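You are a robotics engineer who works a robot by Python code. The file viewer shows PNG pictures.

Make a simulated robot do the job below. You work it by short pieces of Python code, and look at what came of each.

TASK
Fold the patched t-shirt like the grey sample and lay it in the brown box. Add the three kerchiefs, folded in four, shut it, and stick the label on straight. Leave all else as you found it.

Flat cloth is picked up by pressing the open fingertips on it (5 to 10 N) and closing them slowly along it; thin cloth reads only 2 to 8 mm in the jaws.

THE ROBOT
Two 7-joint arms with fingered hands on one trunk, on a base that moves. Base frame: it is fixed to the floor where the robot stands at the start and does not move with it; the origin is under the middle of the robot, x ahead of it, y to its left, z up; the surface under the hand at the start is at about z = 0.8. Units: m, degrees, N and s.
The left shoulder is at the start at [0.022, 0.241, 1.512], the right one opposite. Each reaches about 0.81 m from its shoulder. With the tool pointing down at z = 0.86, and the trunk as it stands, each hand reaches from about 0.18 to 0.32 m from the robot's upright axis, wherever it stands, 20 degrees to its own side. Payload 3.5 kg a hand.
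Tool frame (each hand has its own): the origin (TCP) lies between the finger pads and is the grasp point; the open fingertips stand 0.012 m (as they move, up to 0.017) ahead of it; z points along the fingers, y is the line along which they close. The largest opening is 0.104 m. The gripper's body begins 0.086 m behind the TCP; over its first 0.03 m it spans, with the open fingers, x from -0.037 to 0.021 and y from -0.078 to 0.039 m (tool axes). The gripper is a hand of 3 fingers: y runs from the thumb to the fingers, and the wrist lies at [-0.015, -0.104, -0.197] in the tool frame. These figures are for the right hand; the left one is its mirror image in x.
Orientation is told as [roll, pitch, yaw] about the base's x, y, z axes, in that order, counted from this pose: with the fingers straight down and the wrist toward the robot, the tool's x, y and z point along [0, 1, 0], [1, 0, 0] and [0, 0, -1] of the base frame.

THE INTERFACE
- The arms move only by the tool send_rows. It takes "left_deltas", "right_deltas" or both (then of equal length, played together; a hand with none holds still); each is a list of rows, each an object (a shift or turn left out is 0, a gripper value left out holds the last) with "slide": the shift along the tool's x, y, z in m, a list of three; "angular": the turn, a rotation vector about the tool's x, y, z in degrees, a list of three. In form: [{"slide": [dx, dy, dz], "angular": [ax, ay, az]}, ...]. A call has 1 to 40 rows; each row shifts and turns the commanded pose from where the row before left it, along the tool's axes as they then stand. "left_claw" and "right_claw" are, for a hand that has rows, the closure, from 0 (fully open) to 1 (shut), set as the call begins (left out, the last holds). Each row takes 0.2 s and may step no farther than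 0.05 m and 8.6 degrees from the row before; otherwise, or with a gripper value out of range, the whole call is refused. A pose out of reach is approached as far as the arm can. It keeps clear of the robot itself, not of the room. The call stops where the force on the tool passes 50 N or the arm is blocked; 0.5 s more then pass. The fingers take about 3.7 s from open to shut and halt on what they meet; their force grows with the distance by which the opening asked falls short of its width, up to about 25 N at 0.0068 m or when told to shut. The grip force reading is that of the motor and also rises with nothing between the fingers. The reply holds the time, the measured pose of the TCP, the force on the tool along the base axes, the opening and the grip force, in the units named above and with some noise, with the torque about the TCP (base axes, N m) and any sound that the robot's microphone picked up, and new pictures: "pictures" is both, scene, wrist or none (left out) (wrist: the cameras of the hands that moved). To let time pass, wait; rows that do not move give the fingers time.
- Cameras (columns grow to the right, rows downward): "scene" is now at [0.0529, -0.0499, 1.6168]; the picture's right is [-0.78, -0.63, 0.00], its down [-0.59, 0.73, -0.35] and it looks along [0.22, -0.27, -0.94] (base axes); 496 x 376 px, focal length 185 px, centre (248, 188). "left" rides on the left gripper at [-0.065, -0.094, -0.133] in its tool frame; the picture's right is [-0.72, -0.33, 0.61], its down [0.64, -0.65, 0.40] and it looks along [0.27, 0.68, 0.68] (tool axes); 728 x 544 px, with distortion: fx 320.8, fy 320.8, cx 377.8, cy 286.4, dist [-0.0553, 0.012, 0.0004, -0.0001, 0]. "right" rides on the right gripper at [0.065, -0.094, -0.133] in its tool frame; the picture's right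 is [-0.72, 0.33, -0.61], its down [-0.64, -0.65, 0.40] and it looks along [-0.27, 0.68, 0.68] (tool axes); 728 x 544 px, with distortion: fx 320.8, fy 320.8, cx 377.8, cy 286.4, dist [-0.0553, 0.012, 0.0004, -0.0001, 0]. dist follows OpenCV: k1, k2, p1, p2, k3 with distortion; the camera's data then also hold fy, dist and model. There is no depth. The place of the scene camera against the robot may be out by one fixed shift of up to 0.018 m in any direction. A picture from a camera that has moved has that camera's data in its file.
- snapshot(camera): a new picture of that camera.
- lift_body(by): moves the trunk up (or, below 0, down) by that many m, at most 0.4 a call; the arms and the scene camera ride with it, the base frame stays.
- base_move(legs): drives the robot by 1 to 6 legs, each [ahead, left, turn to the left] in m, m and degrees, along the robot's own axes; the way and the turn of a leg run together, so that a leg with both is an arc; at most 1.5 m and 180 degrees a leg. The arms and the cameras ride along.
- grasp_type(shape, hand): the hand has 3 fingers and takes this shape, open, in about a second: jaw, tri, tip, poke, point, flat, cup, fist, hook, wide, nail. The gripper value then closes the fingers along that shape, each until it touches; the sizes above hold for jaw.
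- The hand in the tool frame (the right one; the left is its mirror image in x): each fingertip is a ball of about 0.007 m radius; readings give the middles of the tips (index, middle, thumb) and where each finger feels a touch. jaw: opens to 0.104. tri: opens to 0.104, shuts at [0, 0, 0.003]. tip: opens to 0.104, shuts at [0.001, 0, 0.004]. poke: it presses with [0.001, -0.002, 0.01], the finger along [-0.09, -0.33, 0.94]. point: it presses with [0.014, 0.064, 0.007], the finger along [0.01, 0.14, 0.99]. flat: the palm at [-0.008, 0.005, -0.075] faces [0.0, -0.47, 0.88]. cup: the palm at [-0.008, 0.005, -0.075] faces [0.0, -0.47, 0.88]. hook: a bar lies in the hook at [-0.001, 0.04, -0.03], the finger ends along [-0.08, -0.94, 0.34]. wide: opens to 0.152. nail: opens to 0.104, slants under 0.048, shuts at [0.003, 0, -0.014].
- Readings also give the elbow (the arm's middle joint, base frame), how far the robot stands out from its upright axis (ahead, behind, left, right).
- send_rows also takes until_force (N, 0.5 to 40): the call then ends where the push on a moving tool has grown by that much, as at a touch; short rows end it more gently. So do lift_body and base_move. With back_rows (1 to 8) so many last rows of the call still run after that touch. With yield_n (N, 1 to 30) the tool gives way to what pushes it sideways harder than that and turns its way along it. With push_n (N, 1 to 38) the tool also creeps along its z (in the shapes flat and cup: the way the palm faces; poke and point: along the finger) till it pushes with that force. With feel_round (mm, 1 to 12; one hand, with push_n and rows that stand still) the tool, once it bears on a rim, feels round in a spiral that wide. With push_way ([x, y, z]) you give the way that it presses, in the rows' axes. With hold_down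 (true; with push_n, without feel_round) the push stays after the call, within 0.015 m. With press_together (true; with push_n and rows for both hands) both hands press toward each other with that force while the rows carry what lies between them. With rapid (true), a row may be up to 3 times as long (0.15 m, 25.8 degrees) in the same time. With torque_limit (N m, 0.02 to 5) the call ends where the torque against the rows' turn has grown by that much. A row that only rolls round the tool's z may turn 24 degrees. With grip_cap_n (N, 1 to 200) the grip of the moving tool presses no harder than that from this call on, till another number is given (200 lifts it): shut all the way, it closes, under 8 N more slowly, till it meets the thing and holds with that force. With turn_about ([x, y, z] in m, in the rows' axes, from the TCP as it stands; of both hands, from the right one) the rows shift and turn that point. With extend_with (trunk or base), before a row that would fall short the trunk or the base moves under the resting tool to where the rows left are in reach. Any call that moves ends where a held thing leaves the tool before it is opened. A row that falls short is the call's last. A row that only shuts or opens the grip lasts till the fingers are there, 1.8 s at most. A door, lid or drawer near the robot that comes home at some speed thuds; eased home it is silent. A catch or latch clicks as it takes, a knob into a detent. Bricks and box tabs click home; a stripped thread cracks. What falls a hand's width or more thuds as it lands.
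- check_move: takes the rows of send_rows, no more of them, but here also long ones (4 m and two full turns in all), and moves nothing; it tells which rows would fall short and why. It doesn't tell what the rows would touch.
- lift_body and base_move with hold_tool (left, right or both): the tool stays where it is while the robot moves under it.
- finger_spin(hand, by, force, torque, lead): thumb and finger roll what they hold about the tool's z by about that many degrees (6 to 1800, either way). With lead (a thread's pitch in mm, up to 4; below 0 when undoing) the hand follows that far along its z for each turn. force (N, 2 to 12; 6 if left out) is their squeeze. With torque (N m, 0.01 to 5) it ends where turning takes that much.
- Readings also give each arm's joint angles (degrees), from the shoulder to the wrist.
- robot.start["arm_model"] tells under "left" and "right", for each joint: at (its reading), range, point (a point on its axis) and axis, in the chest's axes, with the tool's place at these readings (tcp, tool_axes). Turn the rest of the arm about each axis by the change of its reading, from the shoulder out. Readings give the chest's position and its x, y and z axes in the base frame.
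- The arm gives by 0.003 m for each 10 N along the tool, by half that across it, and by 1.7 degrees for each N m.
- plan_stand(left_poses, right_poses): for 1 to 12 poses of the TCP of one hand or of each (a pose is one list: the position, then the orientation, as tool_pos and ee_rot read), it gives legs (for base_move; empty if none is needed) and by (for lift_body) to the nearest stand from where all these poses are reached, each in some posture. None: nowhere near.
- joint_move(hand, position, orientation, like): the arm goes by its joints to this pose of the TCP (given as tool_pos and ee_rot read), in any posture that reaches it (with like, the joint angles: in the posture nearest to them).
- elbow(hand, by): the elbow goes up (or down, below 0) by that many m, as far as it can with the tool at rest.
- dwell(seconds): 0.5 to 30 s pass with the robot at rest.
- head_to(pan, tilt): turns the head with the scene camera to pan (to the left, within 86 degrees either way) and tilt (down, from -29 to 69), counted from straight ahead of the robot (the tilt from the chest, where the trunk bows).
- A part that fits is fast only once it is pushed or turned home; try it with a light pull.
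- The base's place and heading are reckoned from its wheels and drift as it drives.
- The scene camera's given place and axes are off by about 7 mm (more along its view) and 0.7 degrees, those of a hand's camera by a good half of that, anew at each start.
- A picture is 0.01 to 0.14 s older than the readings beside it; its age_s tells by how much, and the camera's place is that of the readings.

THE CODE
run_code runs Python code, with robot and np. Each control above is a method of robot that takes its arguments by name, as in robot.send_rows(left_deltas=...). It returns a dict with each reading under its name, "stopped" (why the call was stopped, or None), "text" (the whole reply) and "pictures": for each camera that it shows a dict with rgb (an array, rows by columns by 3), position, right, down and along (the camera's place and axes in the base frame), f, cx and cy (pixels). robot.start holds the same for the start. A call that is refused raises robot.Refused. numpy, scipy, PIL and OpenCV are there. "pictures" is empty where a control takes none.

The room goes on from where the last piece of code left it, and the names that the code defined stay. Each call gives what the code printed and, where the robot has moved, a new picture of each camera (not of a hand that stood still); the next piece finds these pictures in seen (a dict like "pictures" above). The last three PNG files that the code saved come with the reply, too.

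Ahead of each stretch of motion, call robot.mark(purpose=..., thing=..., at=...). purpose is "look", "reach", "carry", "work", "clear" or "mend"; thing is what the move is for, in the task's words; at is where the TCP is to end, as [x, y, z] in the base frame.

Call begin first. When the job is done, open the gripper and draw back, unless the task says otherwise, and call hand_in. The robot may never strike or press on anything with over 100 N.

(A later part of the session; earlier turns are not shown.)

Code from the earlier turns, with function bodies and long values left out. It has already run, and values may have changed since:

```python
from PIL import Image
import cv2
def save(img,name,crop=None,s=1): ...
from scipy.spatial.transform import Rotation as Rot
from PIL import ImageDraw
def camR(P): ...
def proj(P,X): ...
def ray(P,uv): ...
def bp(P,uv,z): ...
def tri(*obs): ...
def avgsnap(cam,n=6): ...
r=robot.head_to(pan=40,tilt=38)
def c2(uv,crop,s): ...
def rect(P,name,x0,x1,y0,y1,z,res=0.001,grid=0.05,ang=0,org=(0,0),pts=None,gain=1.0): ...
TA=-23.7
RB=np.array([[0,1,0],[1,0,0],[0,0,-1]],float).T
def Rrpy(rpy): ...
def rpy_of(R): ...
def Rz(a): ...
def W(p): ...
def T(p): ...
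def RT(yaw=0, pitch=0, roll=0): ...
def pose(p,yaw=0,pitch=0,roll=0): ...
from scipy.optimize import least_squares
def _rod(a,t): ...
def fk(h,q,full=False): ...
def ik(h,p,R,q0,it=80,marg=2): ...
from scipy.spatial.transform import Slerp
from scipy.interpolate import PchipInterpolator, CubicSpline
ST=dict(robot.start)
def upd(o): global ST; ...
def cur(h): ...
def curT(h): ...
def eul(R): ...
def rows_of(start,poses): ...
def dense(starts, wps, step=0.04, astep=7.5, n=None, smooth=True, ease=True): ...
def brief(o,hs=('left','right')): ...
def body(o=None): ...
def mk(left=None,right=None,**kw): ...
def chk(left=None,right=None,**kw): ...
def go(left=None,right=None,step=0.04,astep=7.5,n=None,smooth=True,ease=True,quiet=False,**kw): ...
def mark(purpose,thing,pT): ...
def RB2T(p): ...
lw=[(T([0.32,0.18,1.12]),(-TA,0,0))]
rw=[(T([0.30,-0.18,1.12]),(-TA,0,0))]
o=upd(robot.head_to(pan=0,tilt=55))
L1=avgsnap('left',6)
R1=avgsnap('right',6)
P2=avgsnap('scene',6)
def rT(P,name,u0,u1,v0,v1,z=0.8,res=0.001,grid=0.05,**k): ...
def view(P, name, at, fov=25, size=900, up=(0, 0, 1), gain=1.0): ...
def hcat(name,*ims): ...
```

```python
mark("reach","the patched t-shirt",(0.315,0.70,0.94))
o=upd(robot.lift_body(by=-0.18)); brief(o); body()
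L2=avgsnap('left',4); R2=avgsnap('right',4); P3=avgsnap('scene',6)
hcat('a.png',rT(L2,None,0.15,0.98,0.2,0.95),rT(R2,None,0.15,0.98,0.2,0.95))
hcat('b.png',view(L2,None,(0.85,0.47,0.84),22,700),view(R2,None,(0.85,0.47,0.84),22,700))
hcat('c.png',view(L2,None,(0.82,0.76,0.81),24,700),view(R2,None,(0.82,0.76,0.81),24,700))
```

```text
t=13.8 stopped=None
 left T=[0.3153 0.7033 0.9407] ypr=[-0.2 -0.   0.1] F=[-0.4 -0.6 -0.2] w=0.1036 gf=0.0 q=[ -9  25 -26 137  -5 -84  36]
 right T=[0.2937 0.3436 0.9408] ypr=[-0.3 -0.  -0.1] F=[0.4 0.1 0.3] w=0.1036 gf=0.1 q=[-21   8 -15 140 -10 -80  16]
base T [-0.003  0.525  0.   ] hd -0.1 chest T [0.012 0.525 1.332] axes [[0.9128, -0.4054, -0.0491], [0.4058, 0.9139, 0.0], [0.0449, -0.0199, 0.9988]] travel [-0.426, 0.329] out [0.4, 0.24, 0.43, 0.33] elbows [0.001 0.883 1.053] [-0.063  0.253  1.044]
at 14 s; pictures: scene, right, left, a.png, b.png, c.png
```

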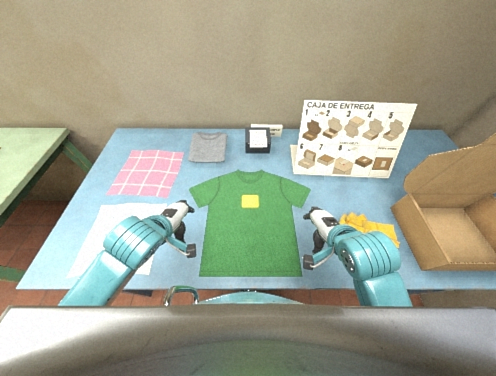

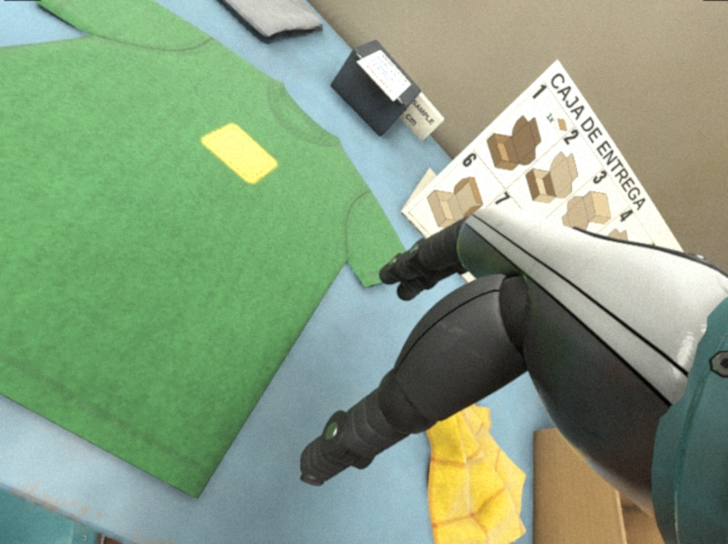

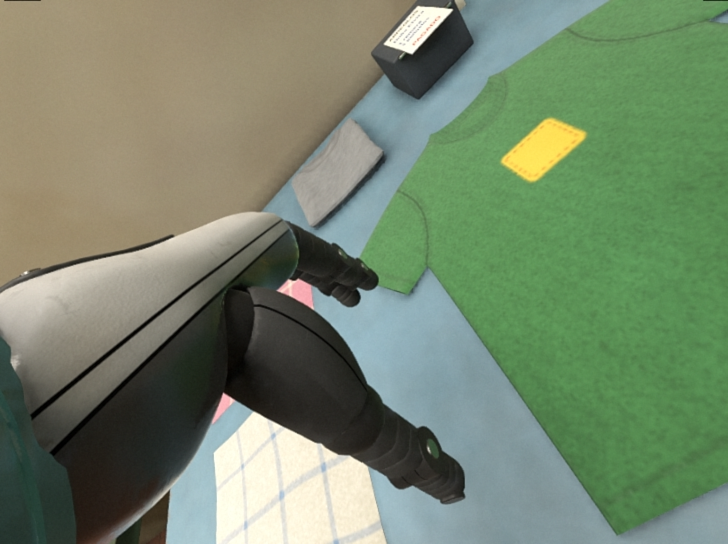

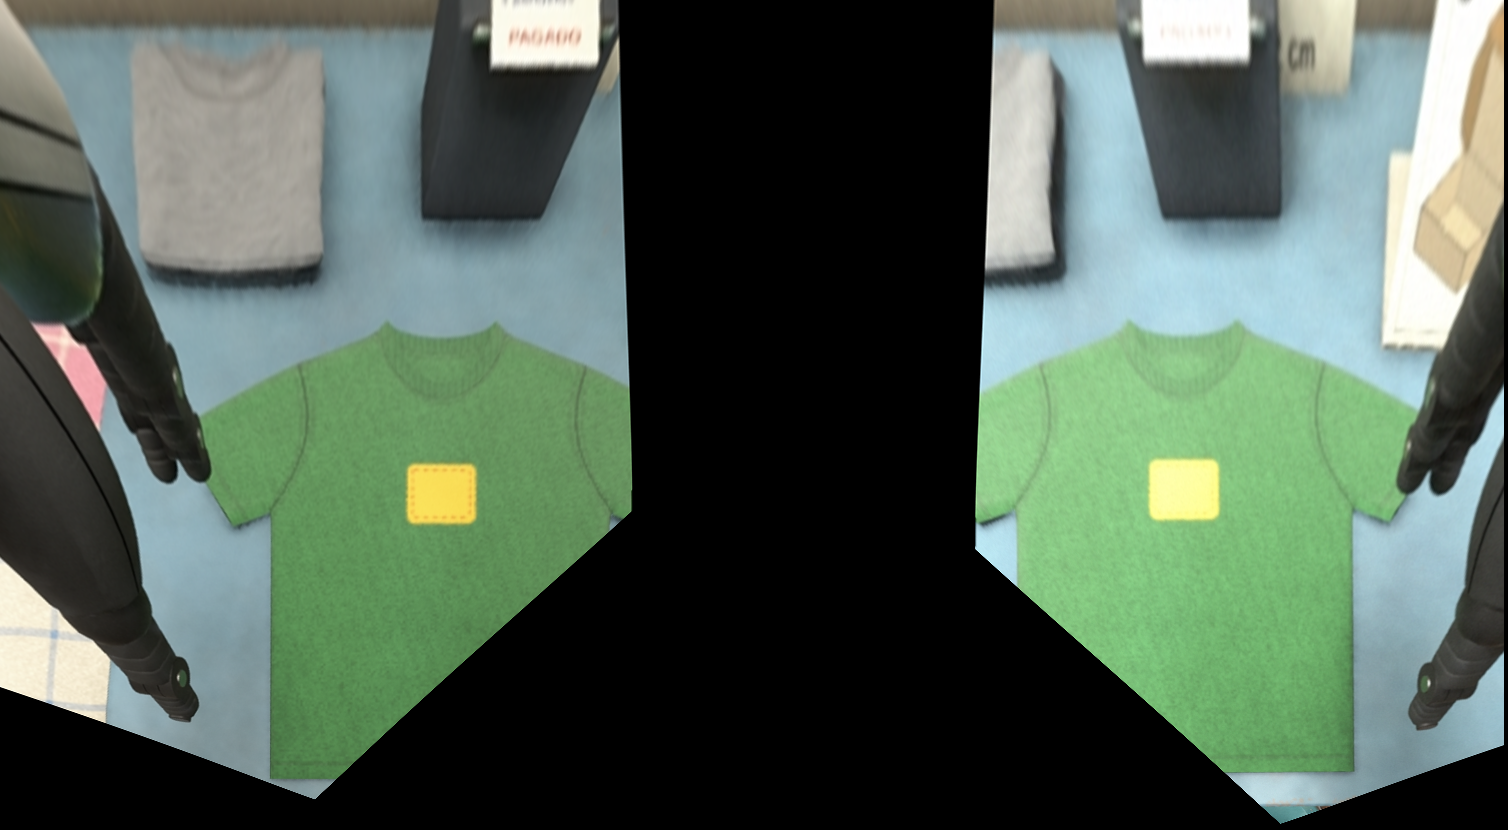

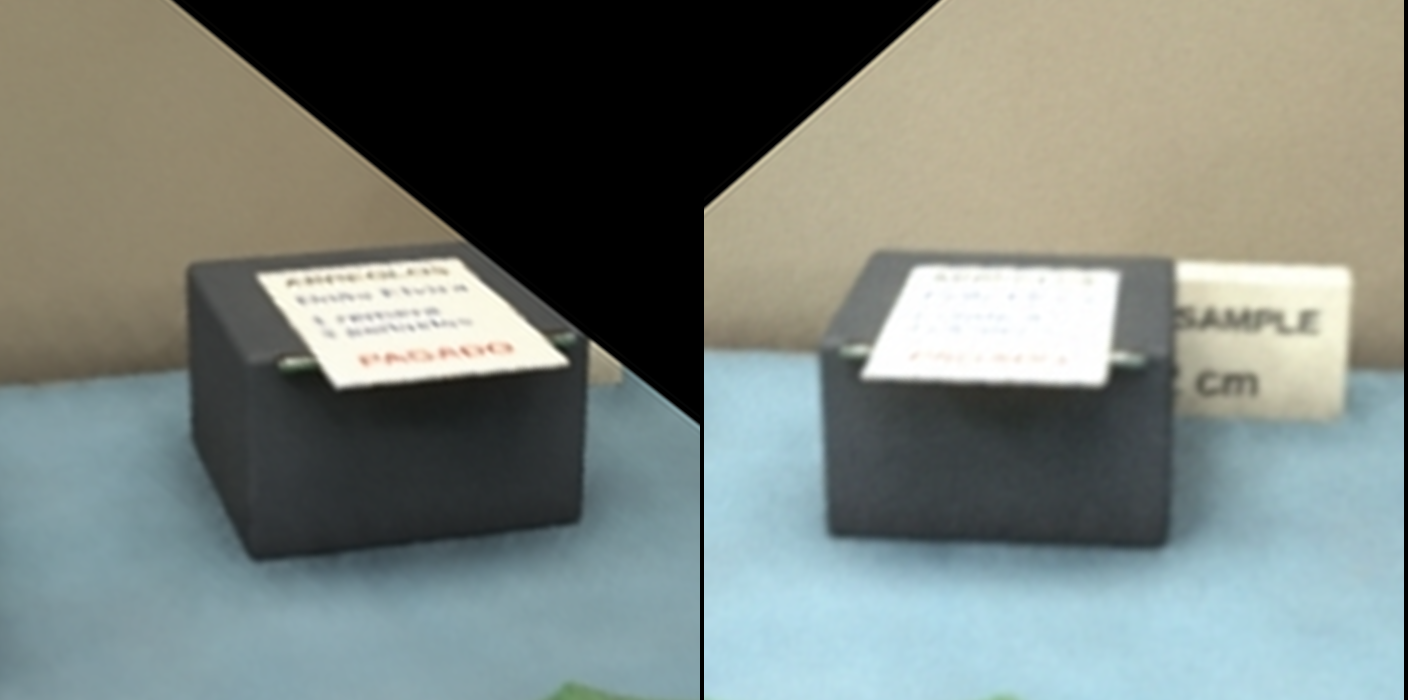

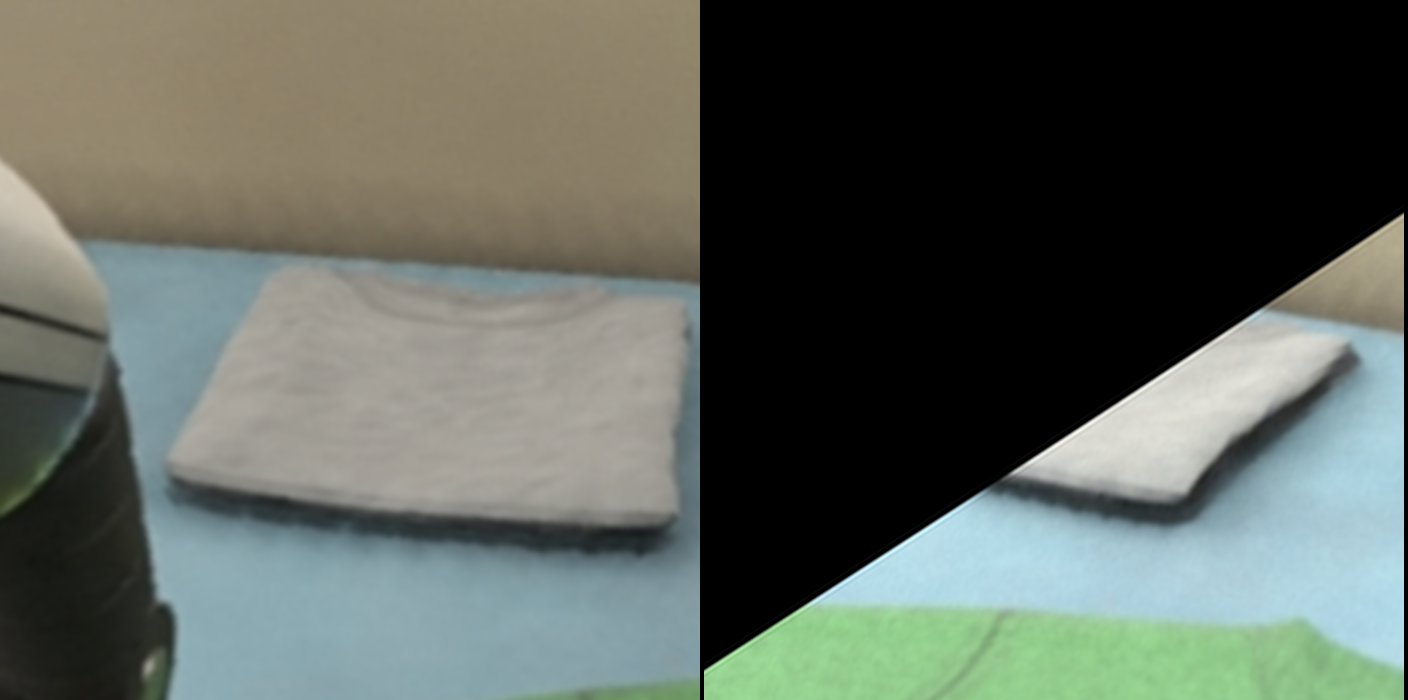

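```python
def tipsW(h,o=None):
    o=o or ST; p=np.array(o[h+'_tool_pos']);R=Rrpy(o[h+'_ee_rot']); return p+np.array(o[h+'_fingertips'])@R.T
def zoom(P,c,hw,s,pts=None,rad=None,gain=1.0):
    x0,y0=int(c[0]-hw),int(c[1]-hw); img=np.pad(P['rgb'],((300,300),(300,300),(0,0)))[y0+300:y0+300+2*hw,x0+300:x0+300+2*hw]
    img=np.clip(255*(img/255.)**(1/gain),0,255).astype(np.uint8)
    im=Image.fromarray(img).resize((2*hw*s,2*hw*s),Image.LANCZOS); d=ImageDraw.Draw(im)
    if pts is not None:
        for X in np.atleast_2d(pts):
            u=(proj(P,X)[0]-[x0,y0])*s; rr=(rad or 0.001)*P['f']/np.dot(X-P['position'],P['along'])*s
            d.ellipse([u[0]-rr,u[1]-rr,u[0]+rr,u[1]+rr],outline=(255,0,0)); d.point(tuple(u),fill=(255,0,0))
    return np.array(im)
tl,tr=tipsW('left'),tipsW('right')
print(proj(L2,tl),proj(R2,tr))
hcat('a.png',zoom(L2,(360,280),40,8,tl,0.007,1.8),zoom(L2,(450,480),40,8,tl,0.007,1.8))
hcat('b.png',zoom(R2,(400,280),40,8,tr,0.007,1.8),zoom(R2,(315,465),40,8,tr,0.007,1.8))
hcat('c.png',zoom(P3,(185,220),30,12,tl,0.007,1.3),zoom(P3,(315,228),30,12,tr,0.007,1.3))
```

```text
[[362.3856 276.9548]
 [345.1279 293.1648]
 [434.0024 460.0872]] [[392.2576 276.7068]
 [410.4511 292.7996]
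 [322.0734 460.1901]]
at 14 s; pictures: a.png, b.png, c.png
```

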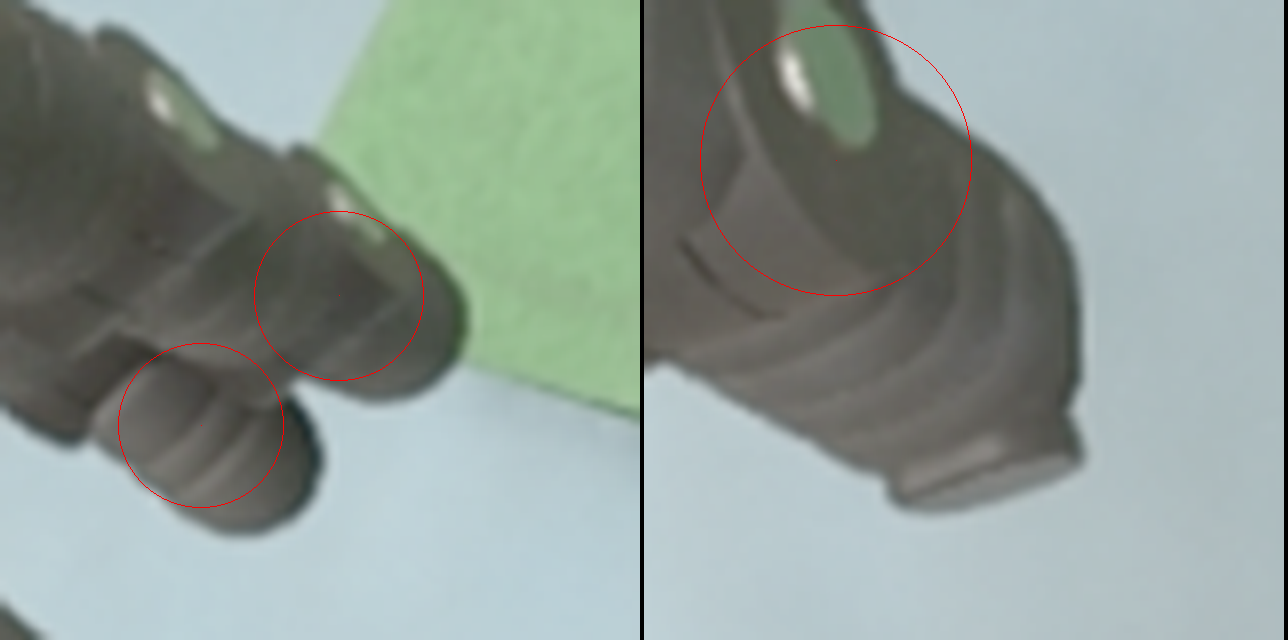

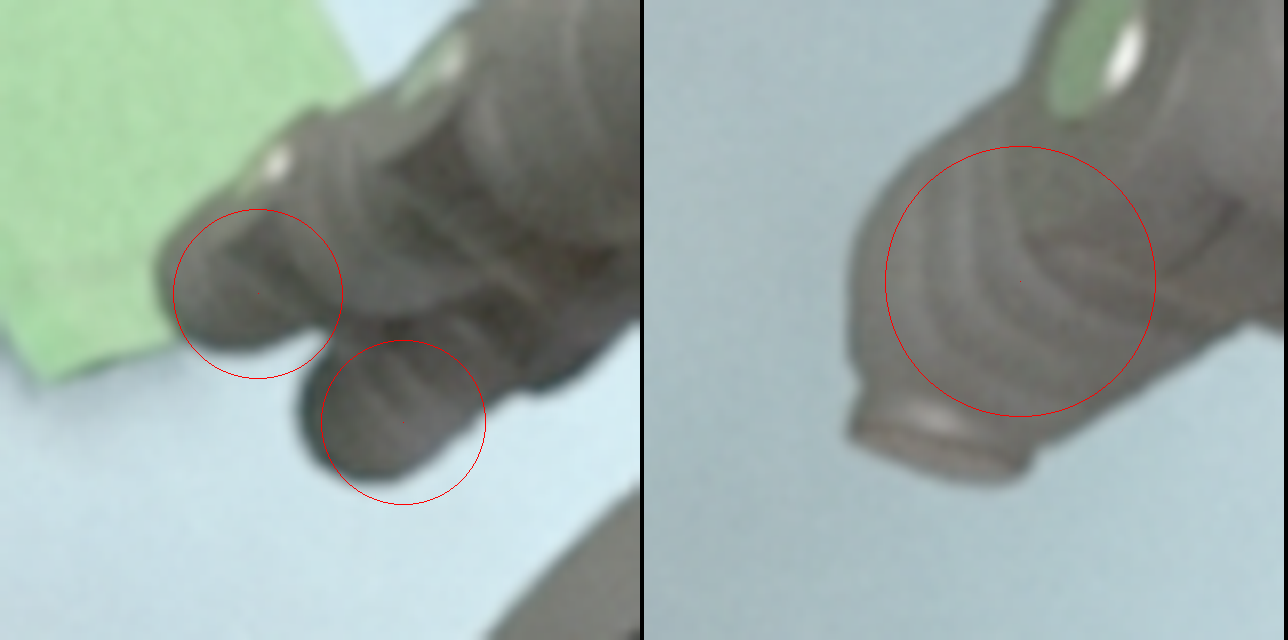

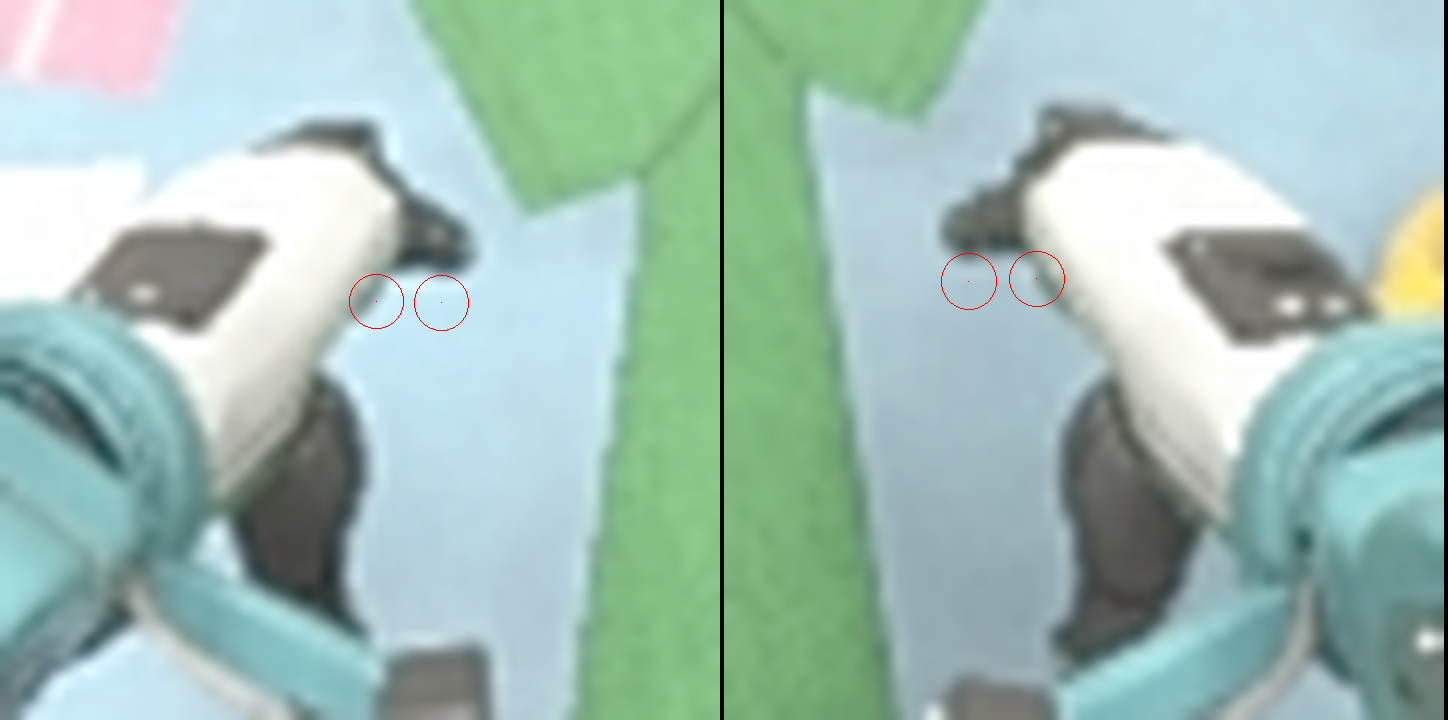

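```python
feats={'pUL':(0.516,0.548),'pUR':(0.516,0.482),'pLL':(0.458,0.548),'pLR':(0.458,0.482),'nL':(0.655,0.568),'nR':(0.655,0.46),'aL':(0.468,0.682),'aR':(0.468,0.347),'hL':(0.205,0.682),'hR':(0.205,0.347),'sL':(0.612,0.655),'sR':(0.612,0.373),'tL':(0.543,0.775),'tR':(0.543,0.255)}
def patch(P,c,hw,z=0.802,res=0.0005): return rect(P,None,c[0]-hw,c[0]+hw,c[1]-hw,c[1]+hw,z,res=res,ang=TA)
def chroma(im,b):
    f=im.astype(np.float32)+5; g=np.log(f); x=np.stack([g[...,0]-g[...,1],g[...,2]-g[...,1]],-1); return cv2.GaussianBlur(x,(0,0),b)
views={'L1':(L1,'left'),'R1':(R1,'right'),'L2':(L2,'left'),'R2':(R2,'right'),'P2':(P2,'scene'),'P3':(P3,'scene')}
obs=[]
for fn,c in feats.items():
    ref=None
    for vn in ('L1','R1'):
        pa=patch(views[vn][0],c,0.02)
        if (pa.sum(2)<30).mean()==0: ref=pa;break
    if ref is None: continue
    s=fn
    for vn,(P,cam) in views.items():
        big=patch(P,c,0.045); b=5 if cam=='scene' else 1.5
        m=cv2.matchTemplate(chroma(big,1.5),chroma(ref,b),cv2.TM_CCOEFF_NORMED); _,mx,_,loc=cv2.minMaxLoc(m)
        sub=big[loc[1]:loc[1]+80,loc[0]:loc[0]+80]
        du,dv=-(loc[1]-50)*0.0005,-(loc[0]-50)*0.0005
        if mx>0.93 and (sub.sum(2)<100).mean()==0:
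            obs.append((fn,vn,proj(P,W([c[0]+du,c[1]+dv,0.802]))[0])); s+=' %s(%.1f,%.1f)'%(vn,du*1e3,dv*1e3)
    print(s)
def corr(P,x):
    Q=dict(P); Rm=camR(P); Q['position']=P['position']+x[:3]@Rm; Rn=Rot.from_rotvec(x[3:6]).as_matrix()@Rm
    Q['right'],Q['down'],Q['along']=Rn; return Q
tipobs=[(L2,'left',tl[0],(368.1,280.0)),(L2,'left',tl[1],(350.4,296.9)),(R2,'right',tr[0],(389.8,273.8)),(R2,'right',tr[1],(407.3,290.3)),(P3,'scene',tl[0],(155+442/12,190+245/12)),(P3,'scene',tr[0],(285+(968-724)/12,198+228/12))]
# mirrored features on the hands (left px, right px)
symobs=[((410+(1082-644)/8,440+462/8),(275+(847-644)/8,425+432/8)),((410+(828-644)/8,440+70/8),(275+(1093-644)/8,425+45/8))]
pl,Rl=cur('left');pr,Rr=cur('right')
fl=sorted(set(o[0] for o in obs)); ci={'left':0,'right':1,'scene':2}
def resid(x):
    C=x[:18].reshape(3,6); z=x[18]; F=x[19:19+2*len(fl)].reshape(-1,2); S=x[19+2*len(fl):].reshape(-1,3); r=[]
    for fn,vn,uv in obs:
        P,cam=views[vn]; r+=list((proj(corr(P,C[ci[cam]]),W(list(F[fl.index(fn)])+[z]))[0]-uv)/(0.3 if cam=='scene' else 0.6))
    for P,cam,X,uv in tipobs: r+=list((proj(corr(P,C[ci[cam]]),X)[0]-uv)/(0.6 if cam=='scene' else 1.2))
    for (ul,ur),s in zip(symobs,S):
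        r+=list((proj(corr(L2,C[0]),pl+Rl@(s*[-1,1,1]))[0]-ul)/0.7)+list((proj(corr(R2,C[1]),pr+Rr@s)[0]-ur)/0.7)+list((s-[0,-0.06,0.0])/0.008)
    r+=list(C[:2,:3].ravel()/0.004)+list(C[:2,3:].ravel()/0.007)+list(C[2,:3]/0.012)+list(C[2,3:]/0.012)+[(z-0.802)/0.004]
    return np.array(r)
x0=np.r_[np.zeros(18),0.802,np.array([feats[f] for f in fl]).ravel(),[0,-0.06,0.005,0,-0.06,-0.005]]
sol=least_squares(resid,x0,loss='soft_l1',x_scale=0.001); CAL={k:sol.x[:18].reshape(3,6)[i] for k,i in ci.items()}
print(CAL,sol.x[18],np.sqrt(np.mean(sol.fun**2))); print(dict(zip(fl,sol.x[19:19+2*len(fl)].reshape(-1,2))))
print(sol.fun[2*len(obs):2*len(obs)+12])
```

```text
pUL L1(0.0,0.0) R1(5.5,11.0) L2(1.5,-0.5)
pUR L1(0.0,0.0) R1(6.0,9.0) L2(1.5,-0.5)
pLL L1(0.0,0.0) R1(3.5,10.5) L2(1.0,-0.5) P2(17.5,7.5)
pLR L1(0.0,0.0) R1(3.5,8.0) L2(1.0,-0.5) P2(17.5,2.5) P3(18.0,1.5)
nL L1(0.0,0.0) R1(2.5,10.0) L2(1.5,-0.5) R2(2.5,9.0) P2(21.0,6.5) P3(21.5,6.0)
nR L1(0.0,0.0) R1(3.0,11.0) L2(1.5,0.0) R2(3.0,10.5) P2(21.0,5.5) P3(21.0,4.5)
aL L1(0.0,0.0) R1(2.5,8.0) L2(-0.5,1.0) R2(2.0,7.0) P2(24.5,5.5) P3(23.5,4.5)
aR L1(0.0,0.0) R1(6.5,9.0) R2(5.5,8.5) P2(24.5,5.5) P3(23.5,4.5)
hL L1(0.0,0.0) P2(22.0,3.5) P3(21.0,3.0)
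hR R1(0.0,0.0) P2(15.0,0.0) P3(13.5,-1.5)
sL L1(0.0,0.0) R1(1.5,10.5) L2(1.0,-0.5) R2(15.0,-24.0) P2(20.0,9.5) P3(25.0,-4.0)
sR L1(0.0,0.0) R1(5.0,13.0) L2(0.5,-1.5) R2(4.0,12.0) P2(21.5,7.5) P3(25.0,16.0)
tL L1(0.0,0.0) R1(1.0,9.5) P2(22.5,4.5) P3(23.0,5.0)
tR L1(0.0,0.0) R1(6.5,12.5) P2(22.0,9.5) P3(22.0,8.0)
{'left': array([-0.0028, -0.0034,  0.0055,  0.0056,  0.0026,  0.0024]), 'right': array([ 0.0002,  0.0007, -0.0017,  0.0043, -0.0088, -0.0037]), 'scene': array([-0.0042,  0.012 , -0.0076,  0.0014, -0.0053,  0.005 ])} 0.8027822030675479 4.139860433001025
{'aL': array([0.4727, 0.6856]), 'aR': array([0.475 , 0.3516]), 'hL': array([0.2108, 0.6839]), 'hR': array([0.2044, 0.3449]), 'nL': array([0.6597, 0.5726]), 'nR': array([0.6601, 0.4655]), 'pLL': array([0.463 , 0.5526]), 'pLR': array([0.4635, 0.4859]), 'pUL': array([0.5217, 0.5524]), 'pUR': array([0.5225, 0.4864]), 'sL': array([0.6169, 0.6584]), 'sR': array([0.6177, 0.3792]), 'tL': array([0.5472, 0.7787]), 'tR': array([0.5496, 0.2618])}
[-0.7088  0.0791 -0.8325 -0.3096 -0.6468  0.4051 -0.1447 -0.0745  1.4121  0.2383 -0.9906  0.1114]
at 14 s; pictures: none, as the robot has not moved
```

```python
def cal(P,cam): return corr(P,CAL[cam])
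def snap(cam,n=3): return cal(avgsnap(cam,n),cam)
cL1,cR1,cL2,cR2,cP3=cal(L1,'left'),cal(R1,'right'),cal(L2,'left'),cal(R2,'right'),cal(P3,'scene')
ims=[]
for z in (0.812,):
    for P in (cL1,cR1,cL2,cP3):
        rT(P,'t.png',0.66,0.96,0.62,0.87,z=z,res=0.00065,grid=0.05); ims.append(np.array(Image.open('t.png')))
hcat('a.png',*ims)
def dirv(yaw): return np.array([np.cos(np.radians(yaw)),np.sin(np.radians(yaw)),0])
# left side fold: left hand at the sleeve, right hand at the hem corner
o=chk([((0.51,0.73,0.86),(-58,0,0)),((0.51,0.73,0.812),None),((0.51,0.60,0.94),None),((0.51,0.47,0.83),None)],
      [((0.235,0.66,0.88),(90,0,0)),((0.235,0.67,0.812),None),((0.235,0.60,0.88),(90,20,0)),((0.235,0.54,0.83),(90,40,0))])
o=chk(None,[((0.235,0.66,0.88),(70,0,0)),((0.235,0.67,0.812),None),((0.235,0.60,0.88),(70,20,0)),((0.235,0.54,0.83),(70,40,0))])
```

```text
28 rows: right hand would fall short: row 5, 6, 7, 8 (row 5: the arm would meet the robot's body; short by 0.022 m and 4.0 degrees; another posture of the arm reaches the last pose; with extend_with the robot looks for a place from which the rows are in reach)
left fingertips at the last pose, as now bent (base frame): [[0.658, 0.167, 0.827], [0.675, 0.168, 0.826], [0.647, 0.283, 0.828]]
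right fingertips at the last pose, as now bent (base frame): [[0.445, 0.444, 0.864], [0.461, 0.439, 0.864], [0.414, 0.359, 0.79]]
18 rows: right hand would fall short: row 3, 4, 5, 6 (row 3: the arm would meet the robot's body; short by 0.005 m and 1.0 degrees; another posture of the arm reaches the last pose; with extend_with the robot looks for a place from which the rows are in reach)
right fingertips at the last pose, as now bent (base frame): [[0.46, 0.437, 0.865], [0.473, 0.426, 0.864], [0.402, 0.368, 0.79]]
at 14 s; pictures: scene, t.png, a.png
```

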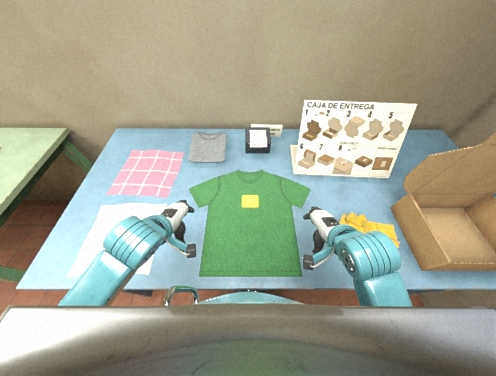

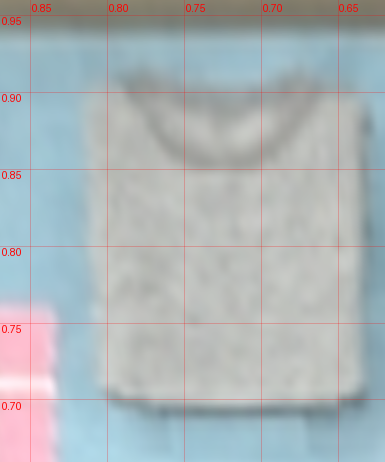

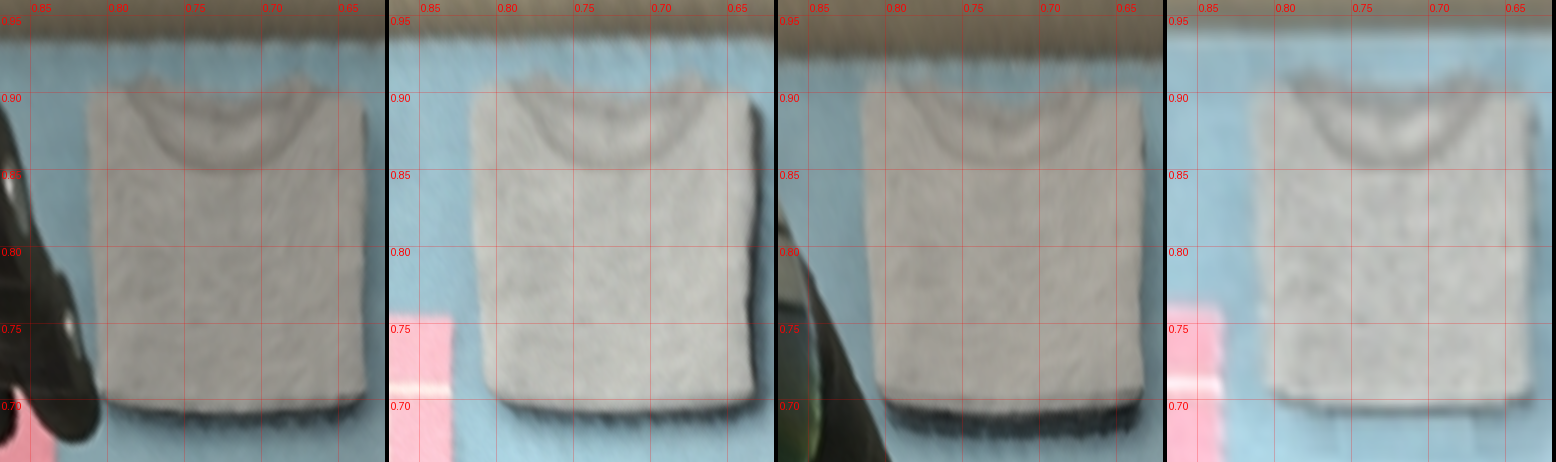

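```python
rT(cL1,'a.png',0.18,0.70,0.24,0.82,z=0.802,res=0.0006,grid=0.05)
lw=[((0.44,0.74,0.92),(-35,0,0)),((0.528,0.742,0.835),(-58,0,0))]
rw=[((0.33,0.52,0.92),(60,0,0)),((0.232,0.660,0.835),(90,0,0))]
o=chk(lw,rw)
o=chk(lw+[((0.528,0.50,1.02),(-58,-10,0)),((0.528,0.48,0.83),(-58,-25,0))],rw+[((0.232,0.50,0.97),(90,20,0)),((0.232,0.55,0.83),(90,40,0))])
```

```text
14 rows: every row is in reach
left fingertips at the last pose, as now bent (base frame): [[0.784, 0.408, 0.831], [0.801, 0.41, 0.83], [0.773, 0.525, 0.832]]
right fingertips at the last pose, as now bent (base frame): [[0.495, 0.566, 0.831], [0.511, 0.56, 0.83], [0.454, 0.456, 0.832]]
34 rows: left hand would fall short: row 32, 33, 34 (row 32: joint 2 at its end (1 is at the shoulder); short by 0.028 m and 2.0 degrees; the last pose is in reach with the trunk moved by -0.2 m; with extend_with the robot looks for a place from which the rows are in reach)
left fingertips at the last pose, as now bent (base frame): [[0.677, 0.175, 0.802], [0.694, 0.177, 0.801], [0.668, 0.28, 0.853]]
right fingertips at the last pose, as now bent (base frame): [[0.446, 0.455, 0.864], [0.462, 0.449, 0.864], [0.415, 0.37, 0.79]]
at 14 s; pictures: scene, a.png
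```

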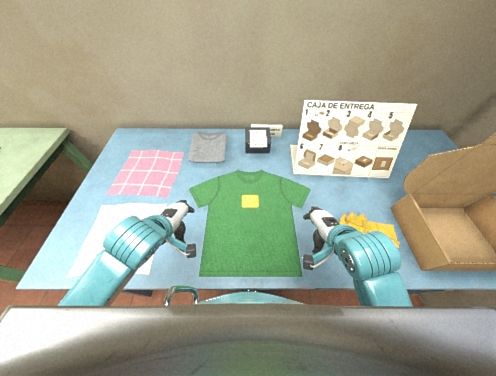

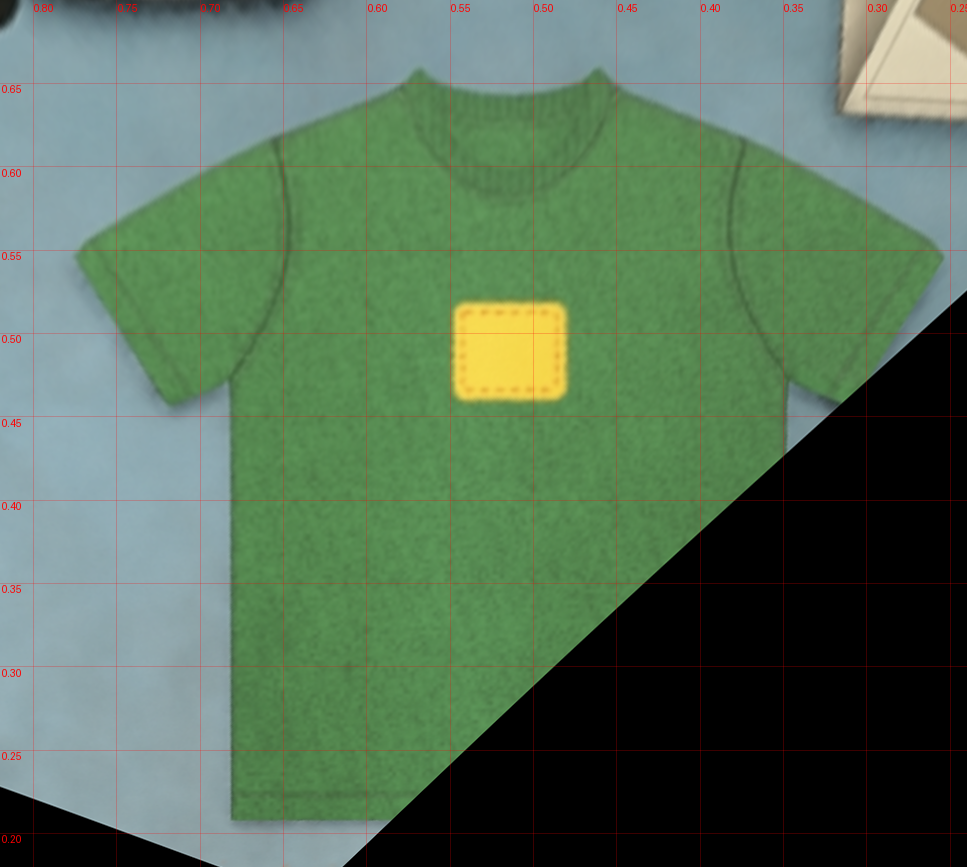

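```python
def claw(w): return float(np.clip(1-w/0.104,0,1))
lw=[((0.45,0.735,0.92),(-35,0,0)),((0.541,0.735,0.833),(-55,0,0))]
rw=[((0.33,0.52,0.92),(60,0,0)),((0.230,0.655,0.833),(90,0,0))]
for yw,pt in ((-55,-10),(-45,-10),(-45,0),(-55,0)):
    o=chk(lw+[((0.54,0.52,1.02),(yw,pt,0)),((0.54,0.475,0.83),(yw,pt,0))])
mark("reach","the patched t-shirt's left sleeve and hem corner",(0.541,0.735,0.817))
o=go(lw,rw,left_claw=claw(0.04),right_claw=claw(0.032))
print(o['left_fingertips'],o['right_fingertips']); body()
```

```text
27 rows: left hand would fall short: row 26, 27 (row 26: the arm is stretched; short by 0.011 m and 0.0 degrees; the last pose is in reach with the trunk moved by -0.15 m; with extend_with the robot looks for a place from which the rows are in reach)
left fingertips at the last pose, as now bent (base frame): [[0.69, 0.16, 0.817], [0.707, 0.163, 0.815], [0.673, 0.274, 0.838]]
27 rows: left hand would fall short: row 27 (row 27: the arm is stretched; short by 0.028 m and 0.0 degrees; the last pose is in reach with the trunk moved by -0.1 m; with extend_with the robot looks for a place from which the rows are in reach)
left fingertips at the last pose, as now bent (base frame): [[0.699, 0.162, 0.817], [0.715, 0.168, 0.815], [0.663, 0.272, 0.838]]
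27 rows: every row is in reach
left fingertips at the last pose, as now bent (base frame): [[0.7, 0.161, 0.827], [0.716, 0.166, 0.826], [0.663, 0.272, 0.828]]
27 rows: every row is in reach
left fingertips at the last pose, as now bent (base frame): [[0.69, 0.159, 0.827], [0.707, 0.162, 0.826], [0.673, 0.275, 0.828]]
t=17.2 stopped=None
 left T=[0.5407 0.7344 0.8328] ypr=[-54.9  -0.   -0.3] F=[-0.9 -0.6  0.6] w=0.0400 gf=0.1 q=[ 41  21 -34  48  69 -54 -60]
 right T=[0.2299 0.6554 0.8319] ypr=[90.1 -0.1 -0.1] F=[ 0.5 -0.2  0. ] w=0.0336 gf=0.1 q=[ 17   2 -64  88  31 -60 -30]
 left joints allow a turn about the tool's z of: [10.0, -130.0] | right joints allow a turn about the tool's z of: [20.0, -60.0]
[[-0.0057, 0.0286, 0.0045], [0.0111, 0.0274, 0.0042], [-0.0007, -0.0289, 0.0033]] [[0.0059, 0.0232, 0.0033], [-0.0106, 0.0231, 0.0027], [-0.0005, -0.0246, 0.0022]]
base T [-0.002  0.525  0.   ] hd -0.1 chest T [0.012 0.525 1.332] axes [[0.9128, -0.4054, -0.049], [0.4058, 0.9139, -0.0001], [0.0448, -0.0198, 0.9988]] travel [-0.426, 0.329] out [0.6, 0.24, 0.4, 0.3] elbows [0.23  0.855 1.118] [0.118 0.302 1.041]
at 17 s; pictures: scene, right, left
```

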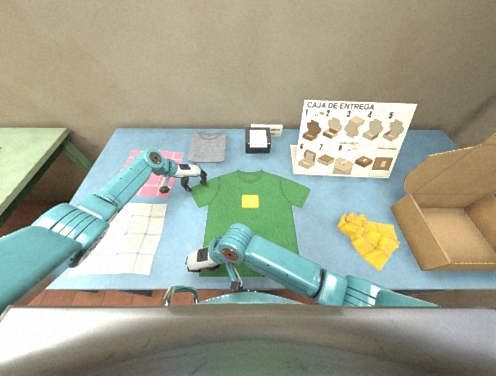

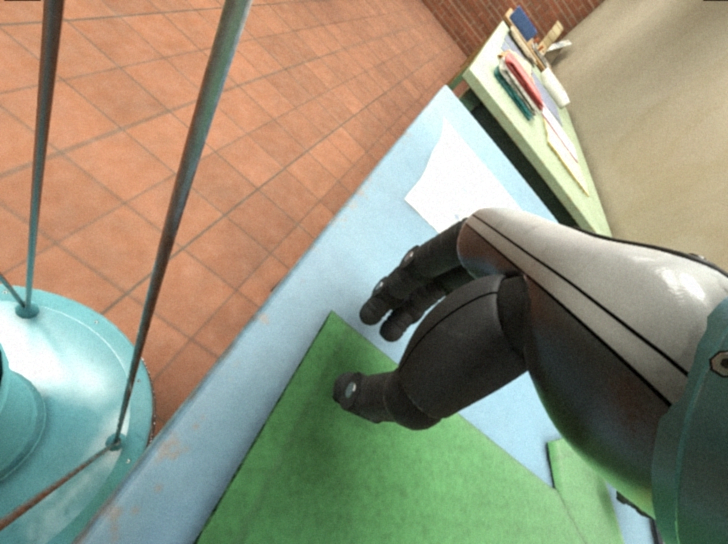

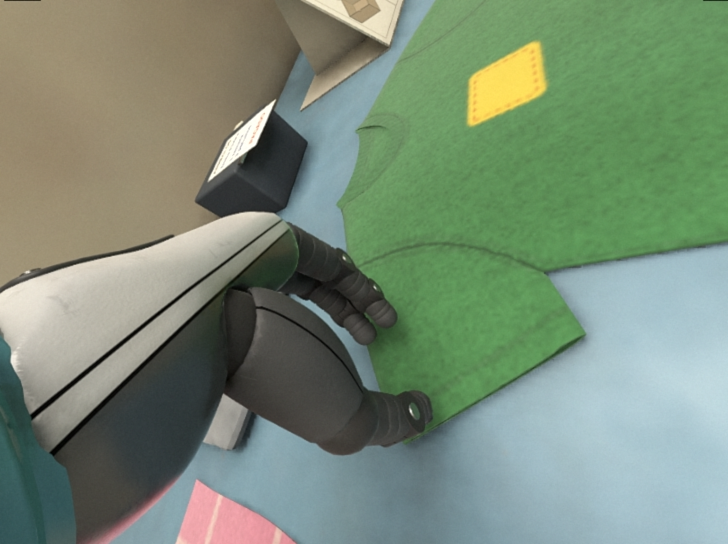

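```python
L=snap('left',4); R=snap('right',4)
def land(h,z=0.802):
    t=tipsW(h).copy(); t[:,2]=z; return t
hcat('a.png',zoom(L,(400,380),110,4,land('left'),0.003,1.4),zoom(R,(365,365),90,4,land('right'),0.003,1.3))
hcat('b.png',zoom(L,(370,165),60,7,gain=1.4),zoom(L,(545,330),60,7,gain=1.4))
```

```text
at 17 s; pictures: a.png, b.png
```

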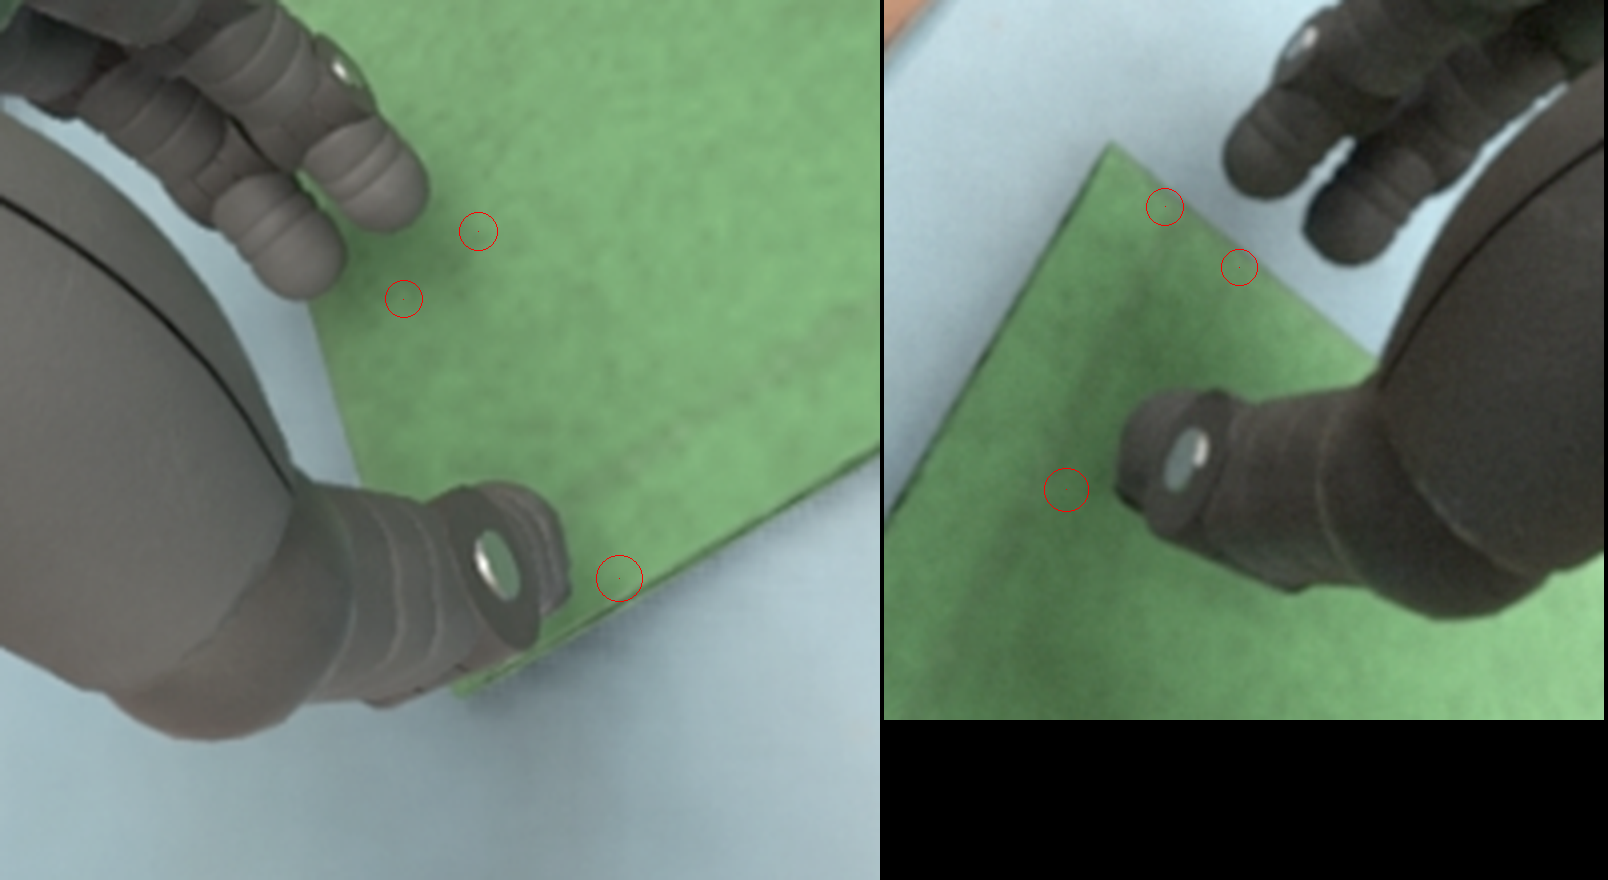

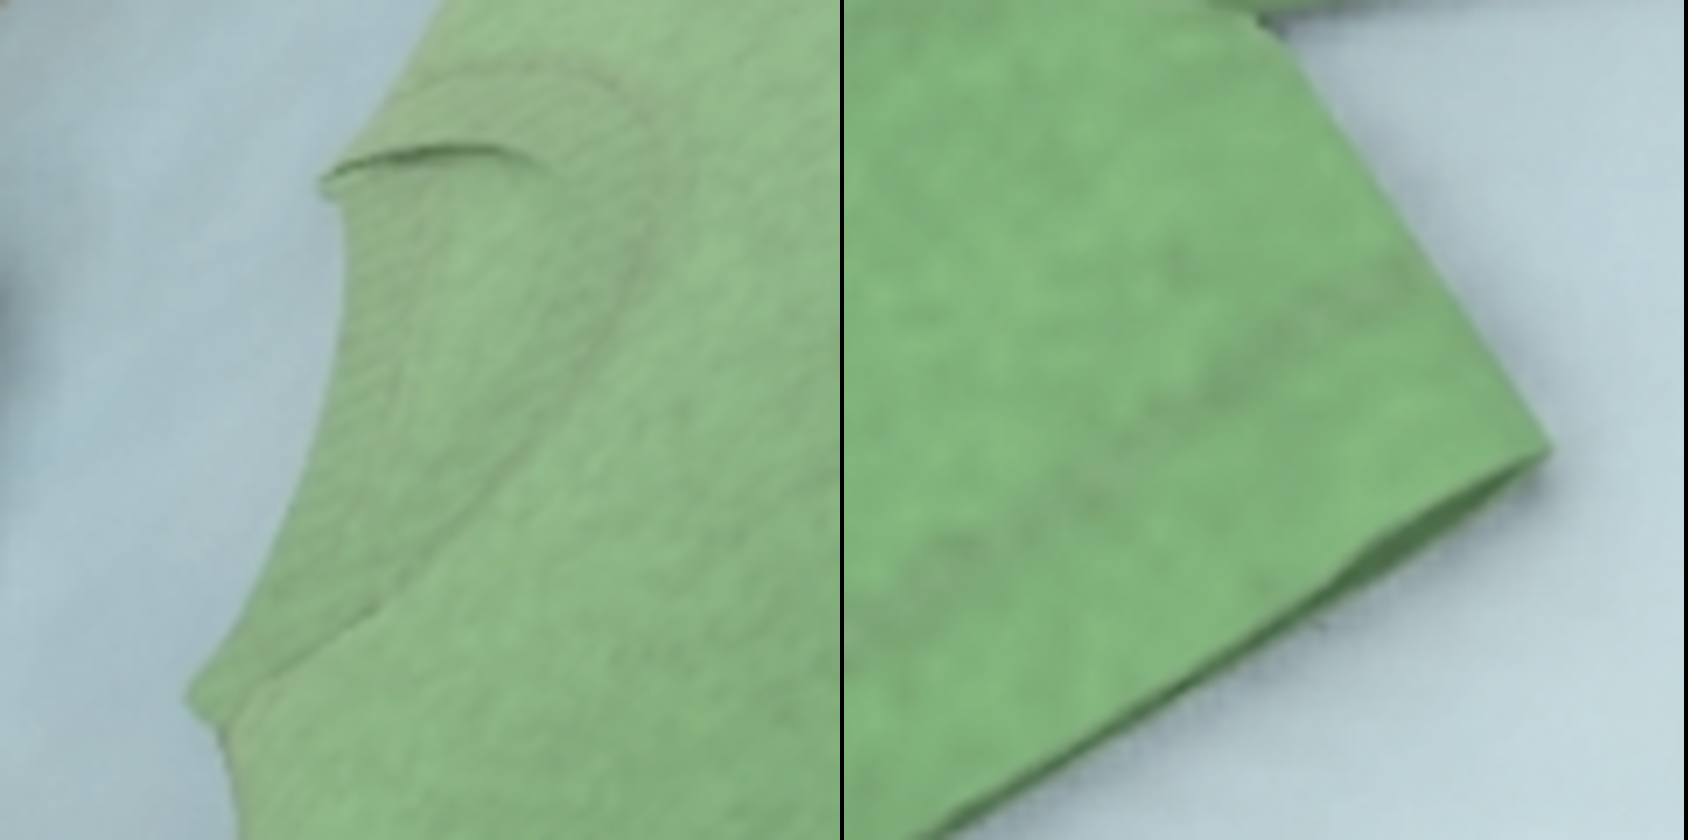

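```python
vc=0.5145
def sym(path): 
    return [((u,vc+v,z),(y,p,r_)) for u,v,z,y,p,r_ in path],[((u,vc-v,z),(-y,p,-r_)) for u,v,z,y,p,r_ in path]
lw=[((0.56,0.71,0.865),(-30,0,0)),((0.575,vc+0.17,0.85),(-10,0,0)),((0.577,vc+0.17,0.815),(-10,0,0))]
rw=[((0.40,0.50,0.90),(50,0,0)),((0.575,vc-0.17,0.85),(10,0,0)),((0.577,vc-0.17,0.815),(10,0,0))]
chk(lw,rw)
def chk_long(lw,rw):
    a={}
    for h,w in (('left',lw),('right',rw)):
        if w: a[h+'_deltas']=rows_of(cur(h),[(W(p),RT(*o_)) for p,o_ in w])
    o=robot.check_move(**a); print('\n'.join(l for l in o['text'].split('\n') if 'fingertips at' not in l)); return o
for ue,ye,pe in ((0.21,-10,20),(0.21,-45,20),(0.21,-60,20),(0.25,-30,20),(0.25,-45,30),(0.30,-10,20)):
    l2,r2=sym([(0.58,0.17,1.0,-10,20,0),(0.6,0.17,1.22,-10,45,0),(0.4,0.17,1.02,ye/2,30,0),(ue,0.17,0.83,ye,pe,0)])
    print(ue,ye,pe,end=': '); chk_long(lw+l2,rw+r2)
```

```text
16 rows: every row is in reach
left fingertips at the last pose, as now bent (base frame): [[0.822, 0.374, 0.811], [0.832, 0.388, 0.811], [0.78, 0.41, 0.812]]
right fingertips at the last pose, as now bent (base frame): [[0.689, 0.082, 0.81], [0.685, 0.066, 0.811], [0.642, 0.088, 0.811]]
0.21 -10 20: every row is in reach
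0.21 -45 20: every row is in reach
0.21 -60 20: every row is in reach
0.25 -30 20: every row is in reach
0.25 -45 30: every row is in reach
0.3 -10 20: every row is in reach
at 17 s; pictures: scene
```

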